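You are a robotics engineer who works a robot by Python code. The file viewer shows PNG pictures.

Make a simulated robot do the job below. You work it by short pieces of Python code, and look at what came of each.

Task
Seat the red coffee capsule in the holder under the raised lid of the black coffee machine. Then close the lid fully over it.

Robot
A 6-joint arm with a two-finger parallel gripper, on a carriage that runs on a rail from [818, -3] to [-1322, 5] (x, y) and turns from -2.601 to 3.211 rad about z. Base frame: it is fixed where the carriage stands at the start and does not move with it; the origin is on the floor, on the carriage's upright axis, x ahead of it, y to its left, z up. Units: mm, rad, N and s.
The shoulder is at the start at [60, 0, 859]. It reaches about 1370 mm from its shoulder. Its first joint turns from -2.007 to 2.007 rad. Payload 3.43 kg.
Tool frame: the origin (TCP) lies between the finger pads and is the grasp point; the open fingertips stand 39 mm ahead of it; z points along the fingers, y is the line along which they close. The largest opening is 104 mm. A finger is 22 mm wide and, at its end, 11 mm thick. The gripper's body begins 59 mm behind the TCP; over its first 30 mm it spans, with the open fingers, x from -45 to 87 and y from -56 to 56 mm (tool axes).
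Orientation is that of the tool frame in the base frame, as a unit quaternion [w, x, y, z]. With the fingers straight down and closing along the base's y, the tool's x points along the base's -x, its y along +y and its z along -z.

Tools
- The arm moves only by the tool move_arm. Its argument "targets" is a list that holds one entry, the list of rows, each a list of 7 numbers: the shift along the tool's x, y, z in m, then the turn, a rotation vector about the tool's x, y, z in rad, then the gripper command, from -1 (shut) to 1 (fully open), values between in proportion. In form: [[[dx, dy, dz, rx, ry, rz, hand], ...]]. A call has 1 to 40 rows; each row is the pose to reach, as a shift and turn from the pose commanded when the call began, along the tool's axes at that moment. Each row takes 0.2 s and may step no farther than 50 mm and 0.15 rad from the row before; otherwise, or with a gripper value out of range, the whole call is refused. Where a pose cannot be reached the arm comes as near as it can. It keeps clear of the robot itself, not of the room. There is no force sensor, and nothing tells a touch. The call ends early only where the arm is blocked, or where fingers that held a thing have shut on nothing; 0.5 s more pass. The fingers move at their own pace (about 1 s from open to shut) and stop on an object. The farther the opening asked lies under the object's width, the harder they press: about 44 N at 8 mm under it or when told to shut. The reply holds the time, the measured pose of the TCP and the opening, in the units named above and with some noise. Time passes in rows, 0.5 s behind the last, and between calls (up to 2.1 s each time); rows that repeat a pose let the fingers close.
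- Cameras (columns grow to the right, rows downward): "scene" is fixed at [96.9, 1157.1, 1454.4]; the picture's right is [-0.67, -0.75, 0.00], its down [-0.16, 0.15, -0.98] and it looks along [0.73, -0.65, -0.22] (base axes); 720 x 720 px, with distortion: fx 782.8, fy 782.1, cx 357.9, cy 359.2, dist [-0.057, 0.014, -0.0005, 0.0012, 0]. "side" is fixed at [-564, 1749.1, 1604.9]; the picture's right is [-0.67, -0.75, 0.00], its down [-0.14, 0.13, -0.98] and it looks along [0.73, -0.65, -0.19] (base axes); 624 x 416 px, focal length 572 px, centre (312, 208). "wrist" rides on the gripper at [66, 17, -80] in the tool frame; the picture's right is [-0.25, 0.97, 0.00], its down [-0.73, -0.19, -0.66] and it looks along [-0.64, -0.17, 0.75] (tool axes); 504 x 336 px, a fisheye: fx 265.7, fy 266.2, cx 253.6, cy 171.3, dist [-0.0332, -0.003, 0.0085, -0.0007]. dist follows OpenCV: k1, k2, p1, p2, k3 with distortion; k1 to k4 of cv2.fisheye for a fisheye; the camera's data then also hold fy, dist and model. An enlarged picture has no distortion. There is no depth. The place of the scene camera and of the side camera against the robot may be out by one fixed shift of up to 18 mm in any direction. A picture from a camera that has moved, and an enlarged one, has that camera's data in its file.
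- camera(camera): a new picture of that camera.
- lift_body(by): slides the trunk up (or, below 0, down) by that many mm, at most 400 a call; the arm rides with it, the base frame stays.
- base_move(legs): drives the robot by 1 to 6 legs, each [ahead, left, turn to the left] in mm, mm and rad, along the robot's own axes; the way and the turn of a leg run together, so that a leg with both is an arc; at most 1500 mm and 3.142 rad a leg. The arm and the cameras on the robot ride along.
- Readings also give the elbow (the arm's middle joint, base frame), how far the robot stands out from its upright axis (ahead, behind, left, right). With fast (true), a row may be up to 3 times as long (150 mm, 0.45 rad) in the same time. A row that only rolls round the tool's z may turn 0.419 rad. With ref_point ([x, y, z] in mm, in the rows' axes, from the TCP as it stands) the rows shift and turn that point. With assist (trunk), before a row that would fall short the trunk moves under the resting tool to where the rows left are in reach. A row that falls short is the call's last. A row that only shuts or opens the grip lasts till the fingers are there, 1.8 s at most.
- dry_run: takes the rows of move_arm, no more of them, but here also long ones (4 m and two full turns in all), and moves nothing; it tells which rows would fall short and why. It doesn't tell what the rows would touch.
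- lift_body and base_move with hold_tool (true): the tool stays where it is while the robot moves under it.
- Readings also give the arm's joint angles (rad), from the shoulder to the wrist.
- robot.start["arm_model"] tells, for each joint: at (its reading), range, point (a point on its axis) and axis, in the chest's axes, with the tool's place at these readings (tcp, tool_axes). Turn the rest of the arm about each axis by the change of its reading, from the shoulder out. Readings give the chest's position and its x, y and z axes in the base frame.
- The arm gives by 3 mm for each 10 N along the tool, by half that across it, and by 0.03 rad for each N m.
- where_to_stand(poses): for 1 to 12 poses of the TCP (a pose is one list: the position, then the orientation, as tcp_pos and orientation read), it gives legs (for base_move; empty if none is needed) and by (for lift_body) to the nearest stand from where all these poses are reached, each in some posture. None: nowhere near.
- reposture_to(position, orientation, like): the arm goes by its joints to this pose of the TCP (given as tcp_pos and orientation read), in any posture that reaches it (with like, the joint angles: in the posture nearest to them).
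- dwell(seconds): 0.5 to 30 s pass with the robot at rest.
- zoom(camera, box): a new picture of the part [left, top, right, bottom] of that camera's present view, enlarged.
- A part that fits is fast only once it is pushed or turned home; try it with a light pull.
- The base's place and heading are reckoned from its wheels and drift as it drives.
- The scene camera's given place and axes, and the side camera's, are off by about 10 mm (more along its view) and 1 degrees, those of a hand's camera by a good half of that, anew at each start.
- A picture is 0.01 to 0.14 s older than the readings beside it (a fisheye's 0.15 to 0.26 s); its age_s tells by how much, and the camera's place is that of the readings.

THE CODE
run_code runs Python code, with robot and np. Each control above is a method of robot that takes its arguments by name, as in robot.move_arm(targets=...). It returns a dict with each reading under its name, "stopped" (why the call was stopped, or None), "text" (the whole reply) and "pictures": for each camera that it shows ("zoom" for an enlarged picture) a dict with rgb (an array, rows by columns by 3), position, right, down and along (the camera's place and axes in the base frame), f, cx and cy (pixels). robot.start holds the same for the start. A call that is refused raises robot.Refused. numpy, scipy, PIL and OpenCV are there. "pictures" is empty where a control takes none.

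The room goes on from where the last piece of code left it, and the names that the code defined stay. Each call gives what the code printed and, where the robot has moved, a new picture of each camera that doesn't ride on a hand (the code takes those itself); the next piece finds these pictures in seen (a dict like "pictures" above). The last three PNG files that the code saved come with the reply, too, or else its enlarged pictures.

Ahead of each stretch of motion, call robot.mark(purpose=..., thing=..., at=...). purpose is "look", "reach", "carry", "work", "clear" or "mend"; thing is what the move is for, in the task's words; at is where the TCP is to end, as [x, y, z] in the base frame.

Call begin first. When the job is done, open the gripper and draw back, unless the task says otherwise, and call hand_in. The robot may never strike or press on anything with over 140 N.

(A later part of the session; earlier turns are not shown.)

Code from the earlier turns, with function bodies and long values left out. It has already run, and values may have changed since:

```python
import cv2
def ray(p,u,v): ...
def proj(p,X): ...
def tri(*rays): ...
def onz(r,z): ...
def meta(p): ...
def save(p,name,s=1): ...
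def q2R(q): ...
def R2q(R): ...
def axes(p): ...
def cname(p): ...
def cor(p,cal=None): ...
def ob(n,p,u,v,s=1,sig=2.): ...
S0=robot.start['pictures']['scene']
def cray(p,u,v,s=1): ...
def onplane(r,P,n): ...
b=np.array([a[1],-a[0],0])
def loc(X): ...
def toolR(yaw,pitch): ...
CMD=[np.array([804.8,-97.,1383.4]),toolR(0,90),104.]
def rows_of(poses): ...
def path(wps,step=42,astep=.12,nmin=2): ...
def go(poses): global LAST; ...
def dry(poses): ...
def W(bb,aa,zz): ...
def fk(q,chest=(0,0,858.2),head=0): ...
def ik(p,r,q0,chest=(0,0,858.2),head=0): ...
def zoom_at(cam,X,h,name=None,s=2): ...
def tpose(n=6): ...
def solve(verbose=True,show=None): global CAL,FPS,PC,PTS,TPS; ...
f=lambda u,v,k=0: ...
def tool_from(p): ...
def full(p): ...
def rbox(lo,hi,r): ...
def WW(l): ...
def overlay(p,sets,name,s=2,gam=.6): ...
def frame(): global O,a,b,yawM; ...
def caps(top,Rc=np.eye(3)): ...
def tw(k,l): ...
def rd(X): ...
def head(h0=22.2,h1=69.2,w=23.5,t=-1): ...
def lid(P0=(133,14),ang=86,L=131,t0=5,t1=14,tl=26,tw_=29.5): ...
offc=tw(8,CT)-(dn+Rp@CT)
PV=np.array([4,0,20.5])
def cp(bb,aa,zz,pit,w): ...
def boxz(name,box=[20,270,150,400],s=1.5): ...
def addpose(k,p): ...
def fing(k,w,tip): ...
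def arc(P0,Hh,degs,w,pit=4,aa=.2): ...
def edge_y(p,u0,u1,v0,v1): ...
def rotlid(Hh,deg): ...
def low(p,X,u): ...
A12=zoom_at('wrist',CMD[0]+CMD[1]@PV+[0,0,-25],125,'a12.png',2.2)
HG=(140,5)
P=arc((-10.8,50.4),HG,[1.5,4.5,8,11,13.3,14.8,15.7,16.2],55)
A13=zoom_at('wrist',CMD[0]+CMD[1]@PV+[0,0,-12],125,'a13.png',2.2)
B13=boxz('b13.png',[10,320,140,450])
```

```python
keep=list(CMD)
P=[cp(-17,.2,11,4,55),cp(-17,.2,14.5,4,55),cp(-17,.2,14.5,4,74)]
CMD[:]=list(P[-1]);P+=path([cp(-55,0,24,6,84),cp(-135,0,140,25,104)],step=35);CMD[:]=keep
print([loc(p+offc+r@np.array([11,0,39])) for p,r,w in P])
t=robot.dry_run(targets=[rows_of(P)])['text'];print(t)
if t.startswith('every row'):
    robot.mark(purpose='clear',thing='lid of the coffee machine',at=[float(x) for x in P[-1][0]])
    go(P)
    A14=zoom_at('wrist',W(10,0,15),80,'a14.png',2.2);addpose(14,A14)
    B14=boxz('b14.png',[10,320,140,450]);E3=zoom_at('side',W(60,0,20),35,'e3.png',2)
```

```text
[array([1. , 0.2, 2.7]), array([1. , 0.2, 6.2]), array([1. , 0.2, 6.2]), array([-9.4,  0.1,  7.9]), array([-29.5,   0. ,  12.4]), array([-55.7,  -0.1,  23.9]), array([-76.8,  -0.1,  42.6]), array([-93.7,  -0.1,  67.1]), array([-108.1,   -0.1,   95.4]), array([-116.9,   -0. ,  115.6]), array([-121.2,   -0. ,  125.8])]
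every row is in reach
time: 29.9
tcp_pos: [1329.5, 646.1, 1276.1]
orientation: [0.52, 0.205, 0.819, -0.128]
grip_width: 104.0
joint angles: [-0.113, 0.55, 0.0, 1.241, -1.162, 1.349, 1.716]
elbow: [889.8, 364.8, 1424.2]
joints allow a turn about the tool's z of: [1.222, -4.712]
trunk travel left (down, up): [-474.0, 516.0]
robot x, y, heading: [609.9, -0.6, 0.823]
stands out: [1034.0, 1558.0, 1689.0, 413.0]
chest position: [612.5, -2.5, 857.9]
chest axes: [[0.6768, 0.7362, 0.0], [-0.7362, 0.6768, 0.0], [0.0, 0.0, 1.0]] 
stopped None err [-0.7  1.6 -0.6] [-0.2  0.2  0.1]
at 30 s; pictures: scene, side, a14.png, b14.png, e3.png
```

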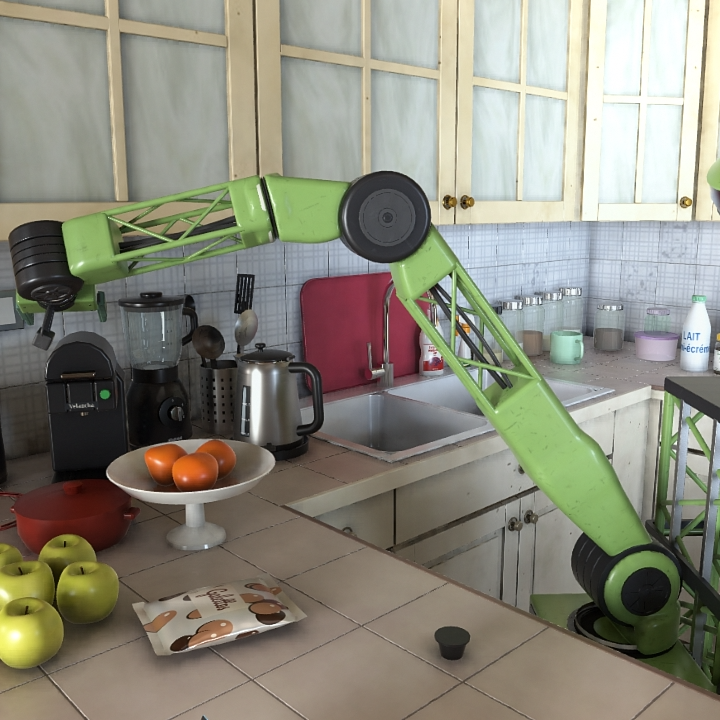

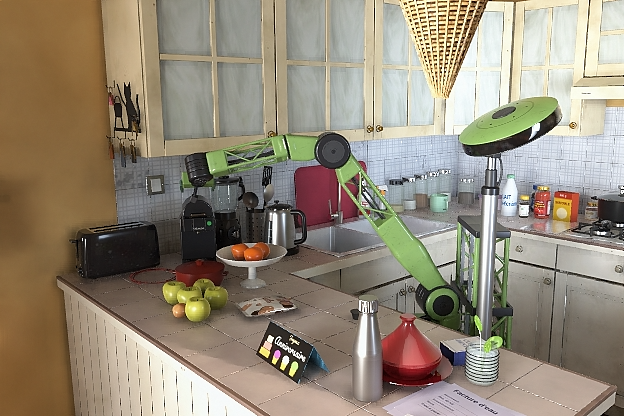

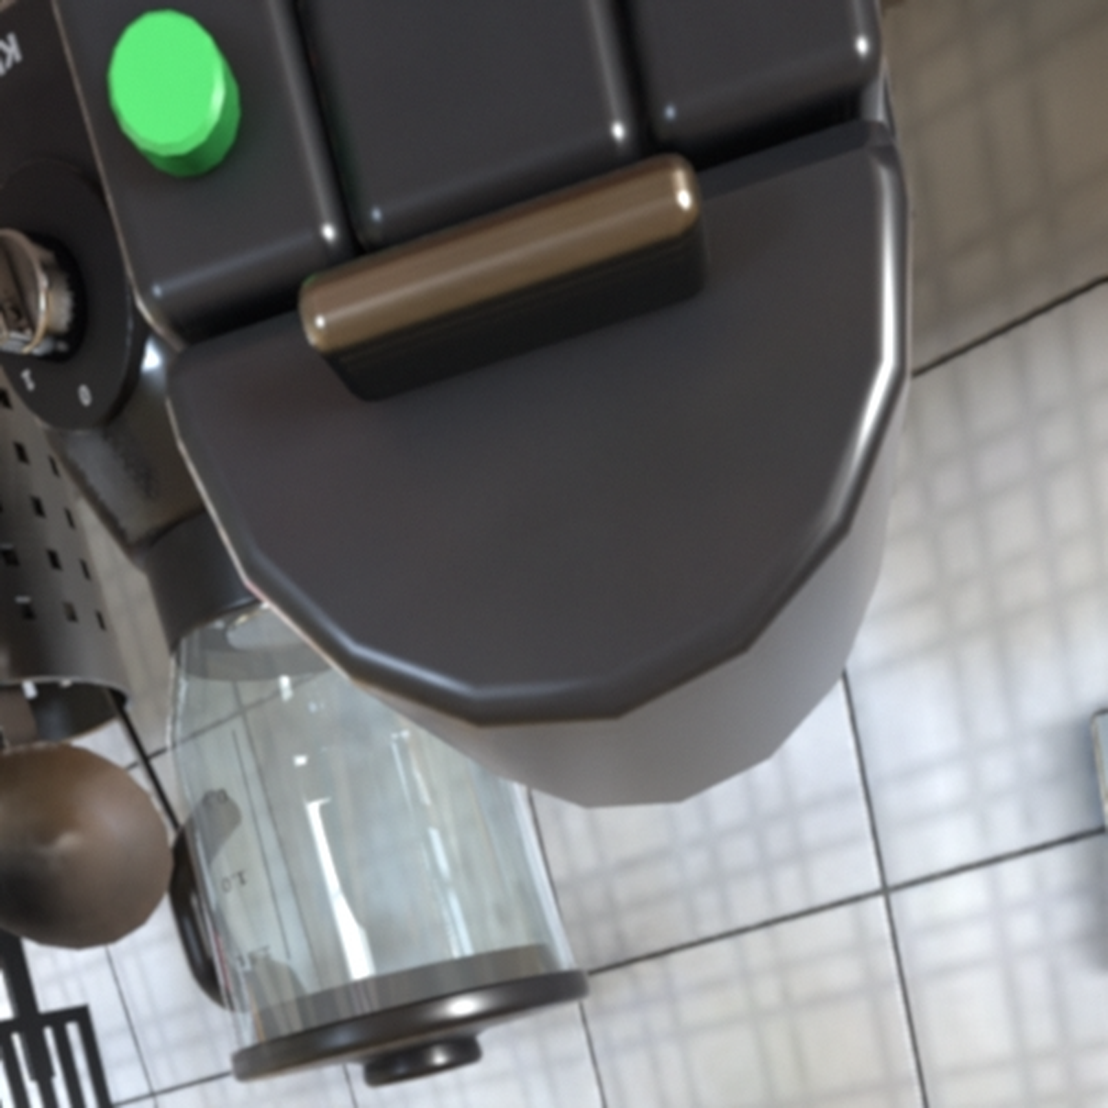

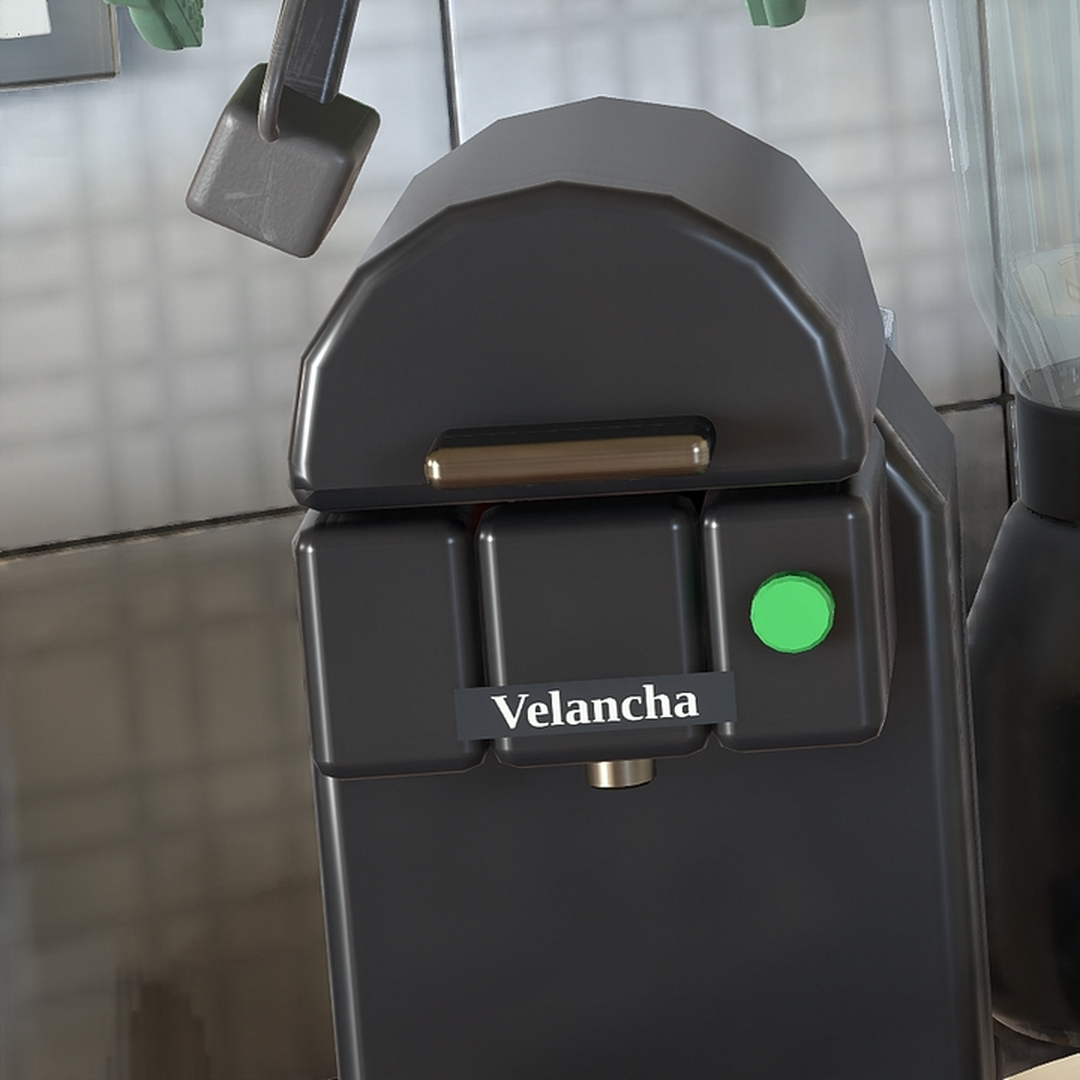

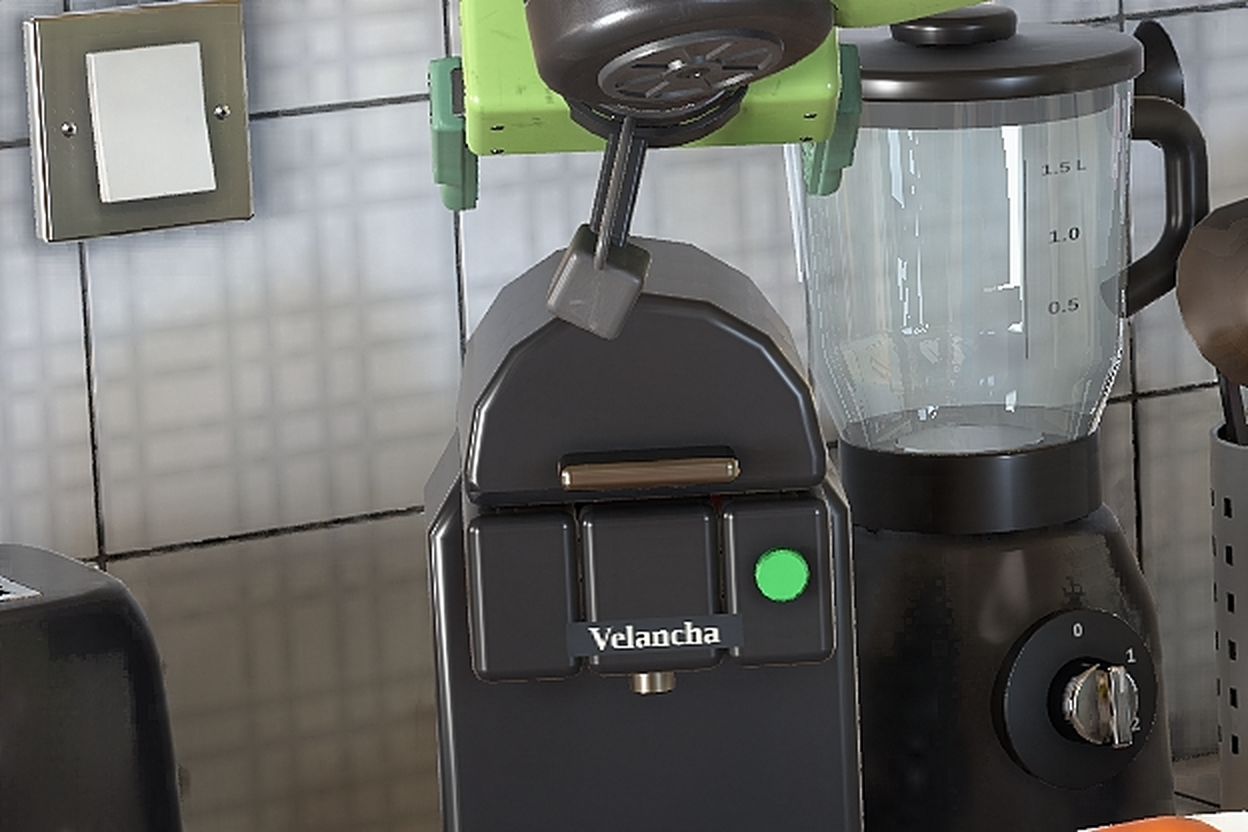

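```python
S9=robot.camera(camera='scene')['pictures']['scene']
g0=cv2.cvtColor(S0['rgb'],cv2.COLOR_RGB2GRAY);g1=cv2.cvtColor(S9['rgb'],cv2.COLOR_RGB2GRAY)
for n,(l,t,r_,bt) in dict(machine=(48,386,128,470),blender=(128,330,195,440),kettle=(236,342,325,455),bowl=(106,436,276,550),pot=(10,478,138,545),black=(428,620,476,665),bag=(130,575,308,656)).items():
    m=cv2.matchTemplate(g1[t-8:bt+8,l-8:r_+8],g0[t:bt,l:r_],cv2.TM_CCOEFF_NORMED);_,v,_,p=cv2.minMaxLoc(m);print(n,p[0]-8,p[1]-8,round(v,2))
```

```text
machine 0 0 0.97
blender 0 0 0.99
kettle 0 0 0.93
bowl 0 0 1.0
pot 0 0 1.0
black 0 0 1.0
bag 0 0 1.0
at 30 s; pictures: none, as the robot has not moved
```

Request:
hand_in()

```text
Handed in.
```

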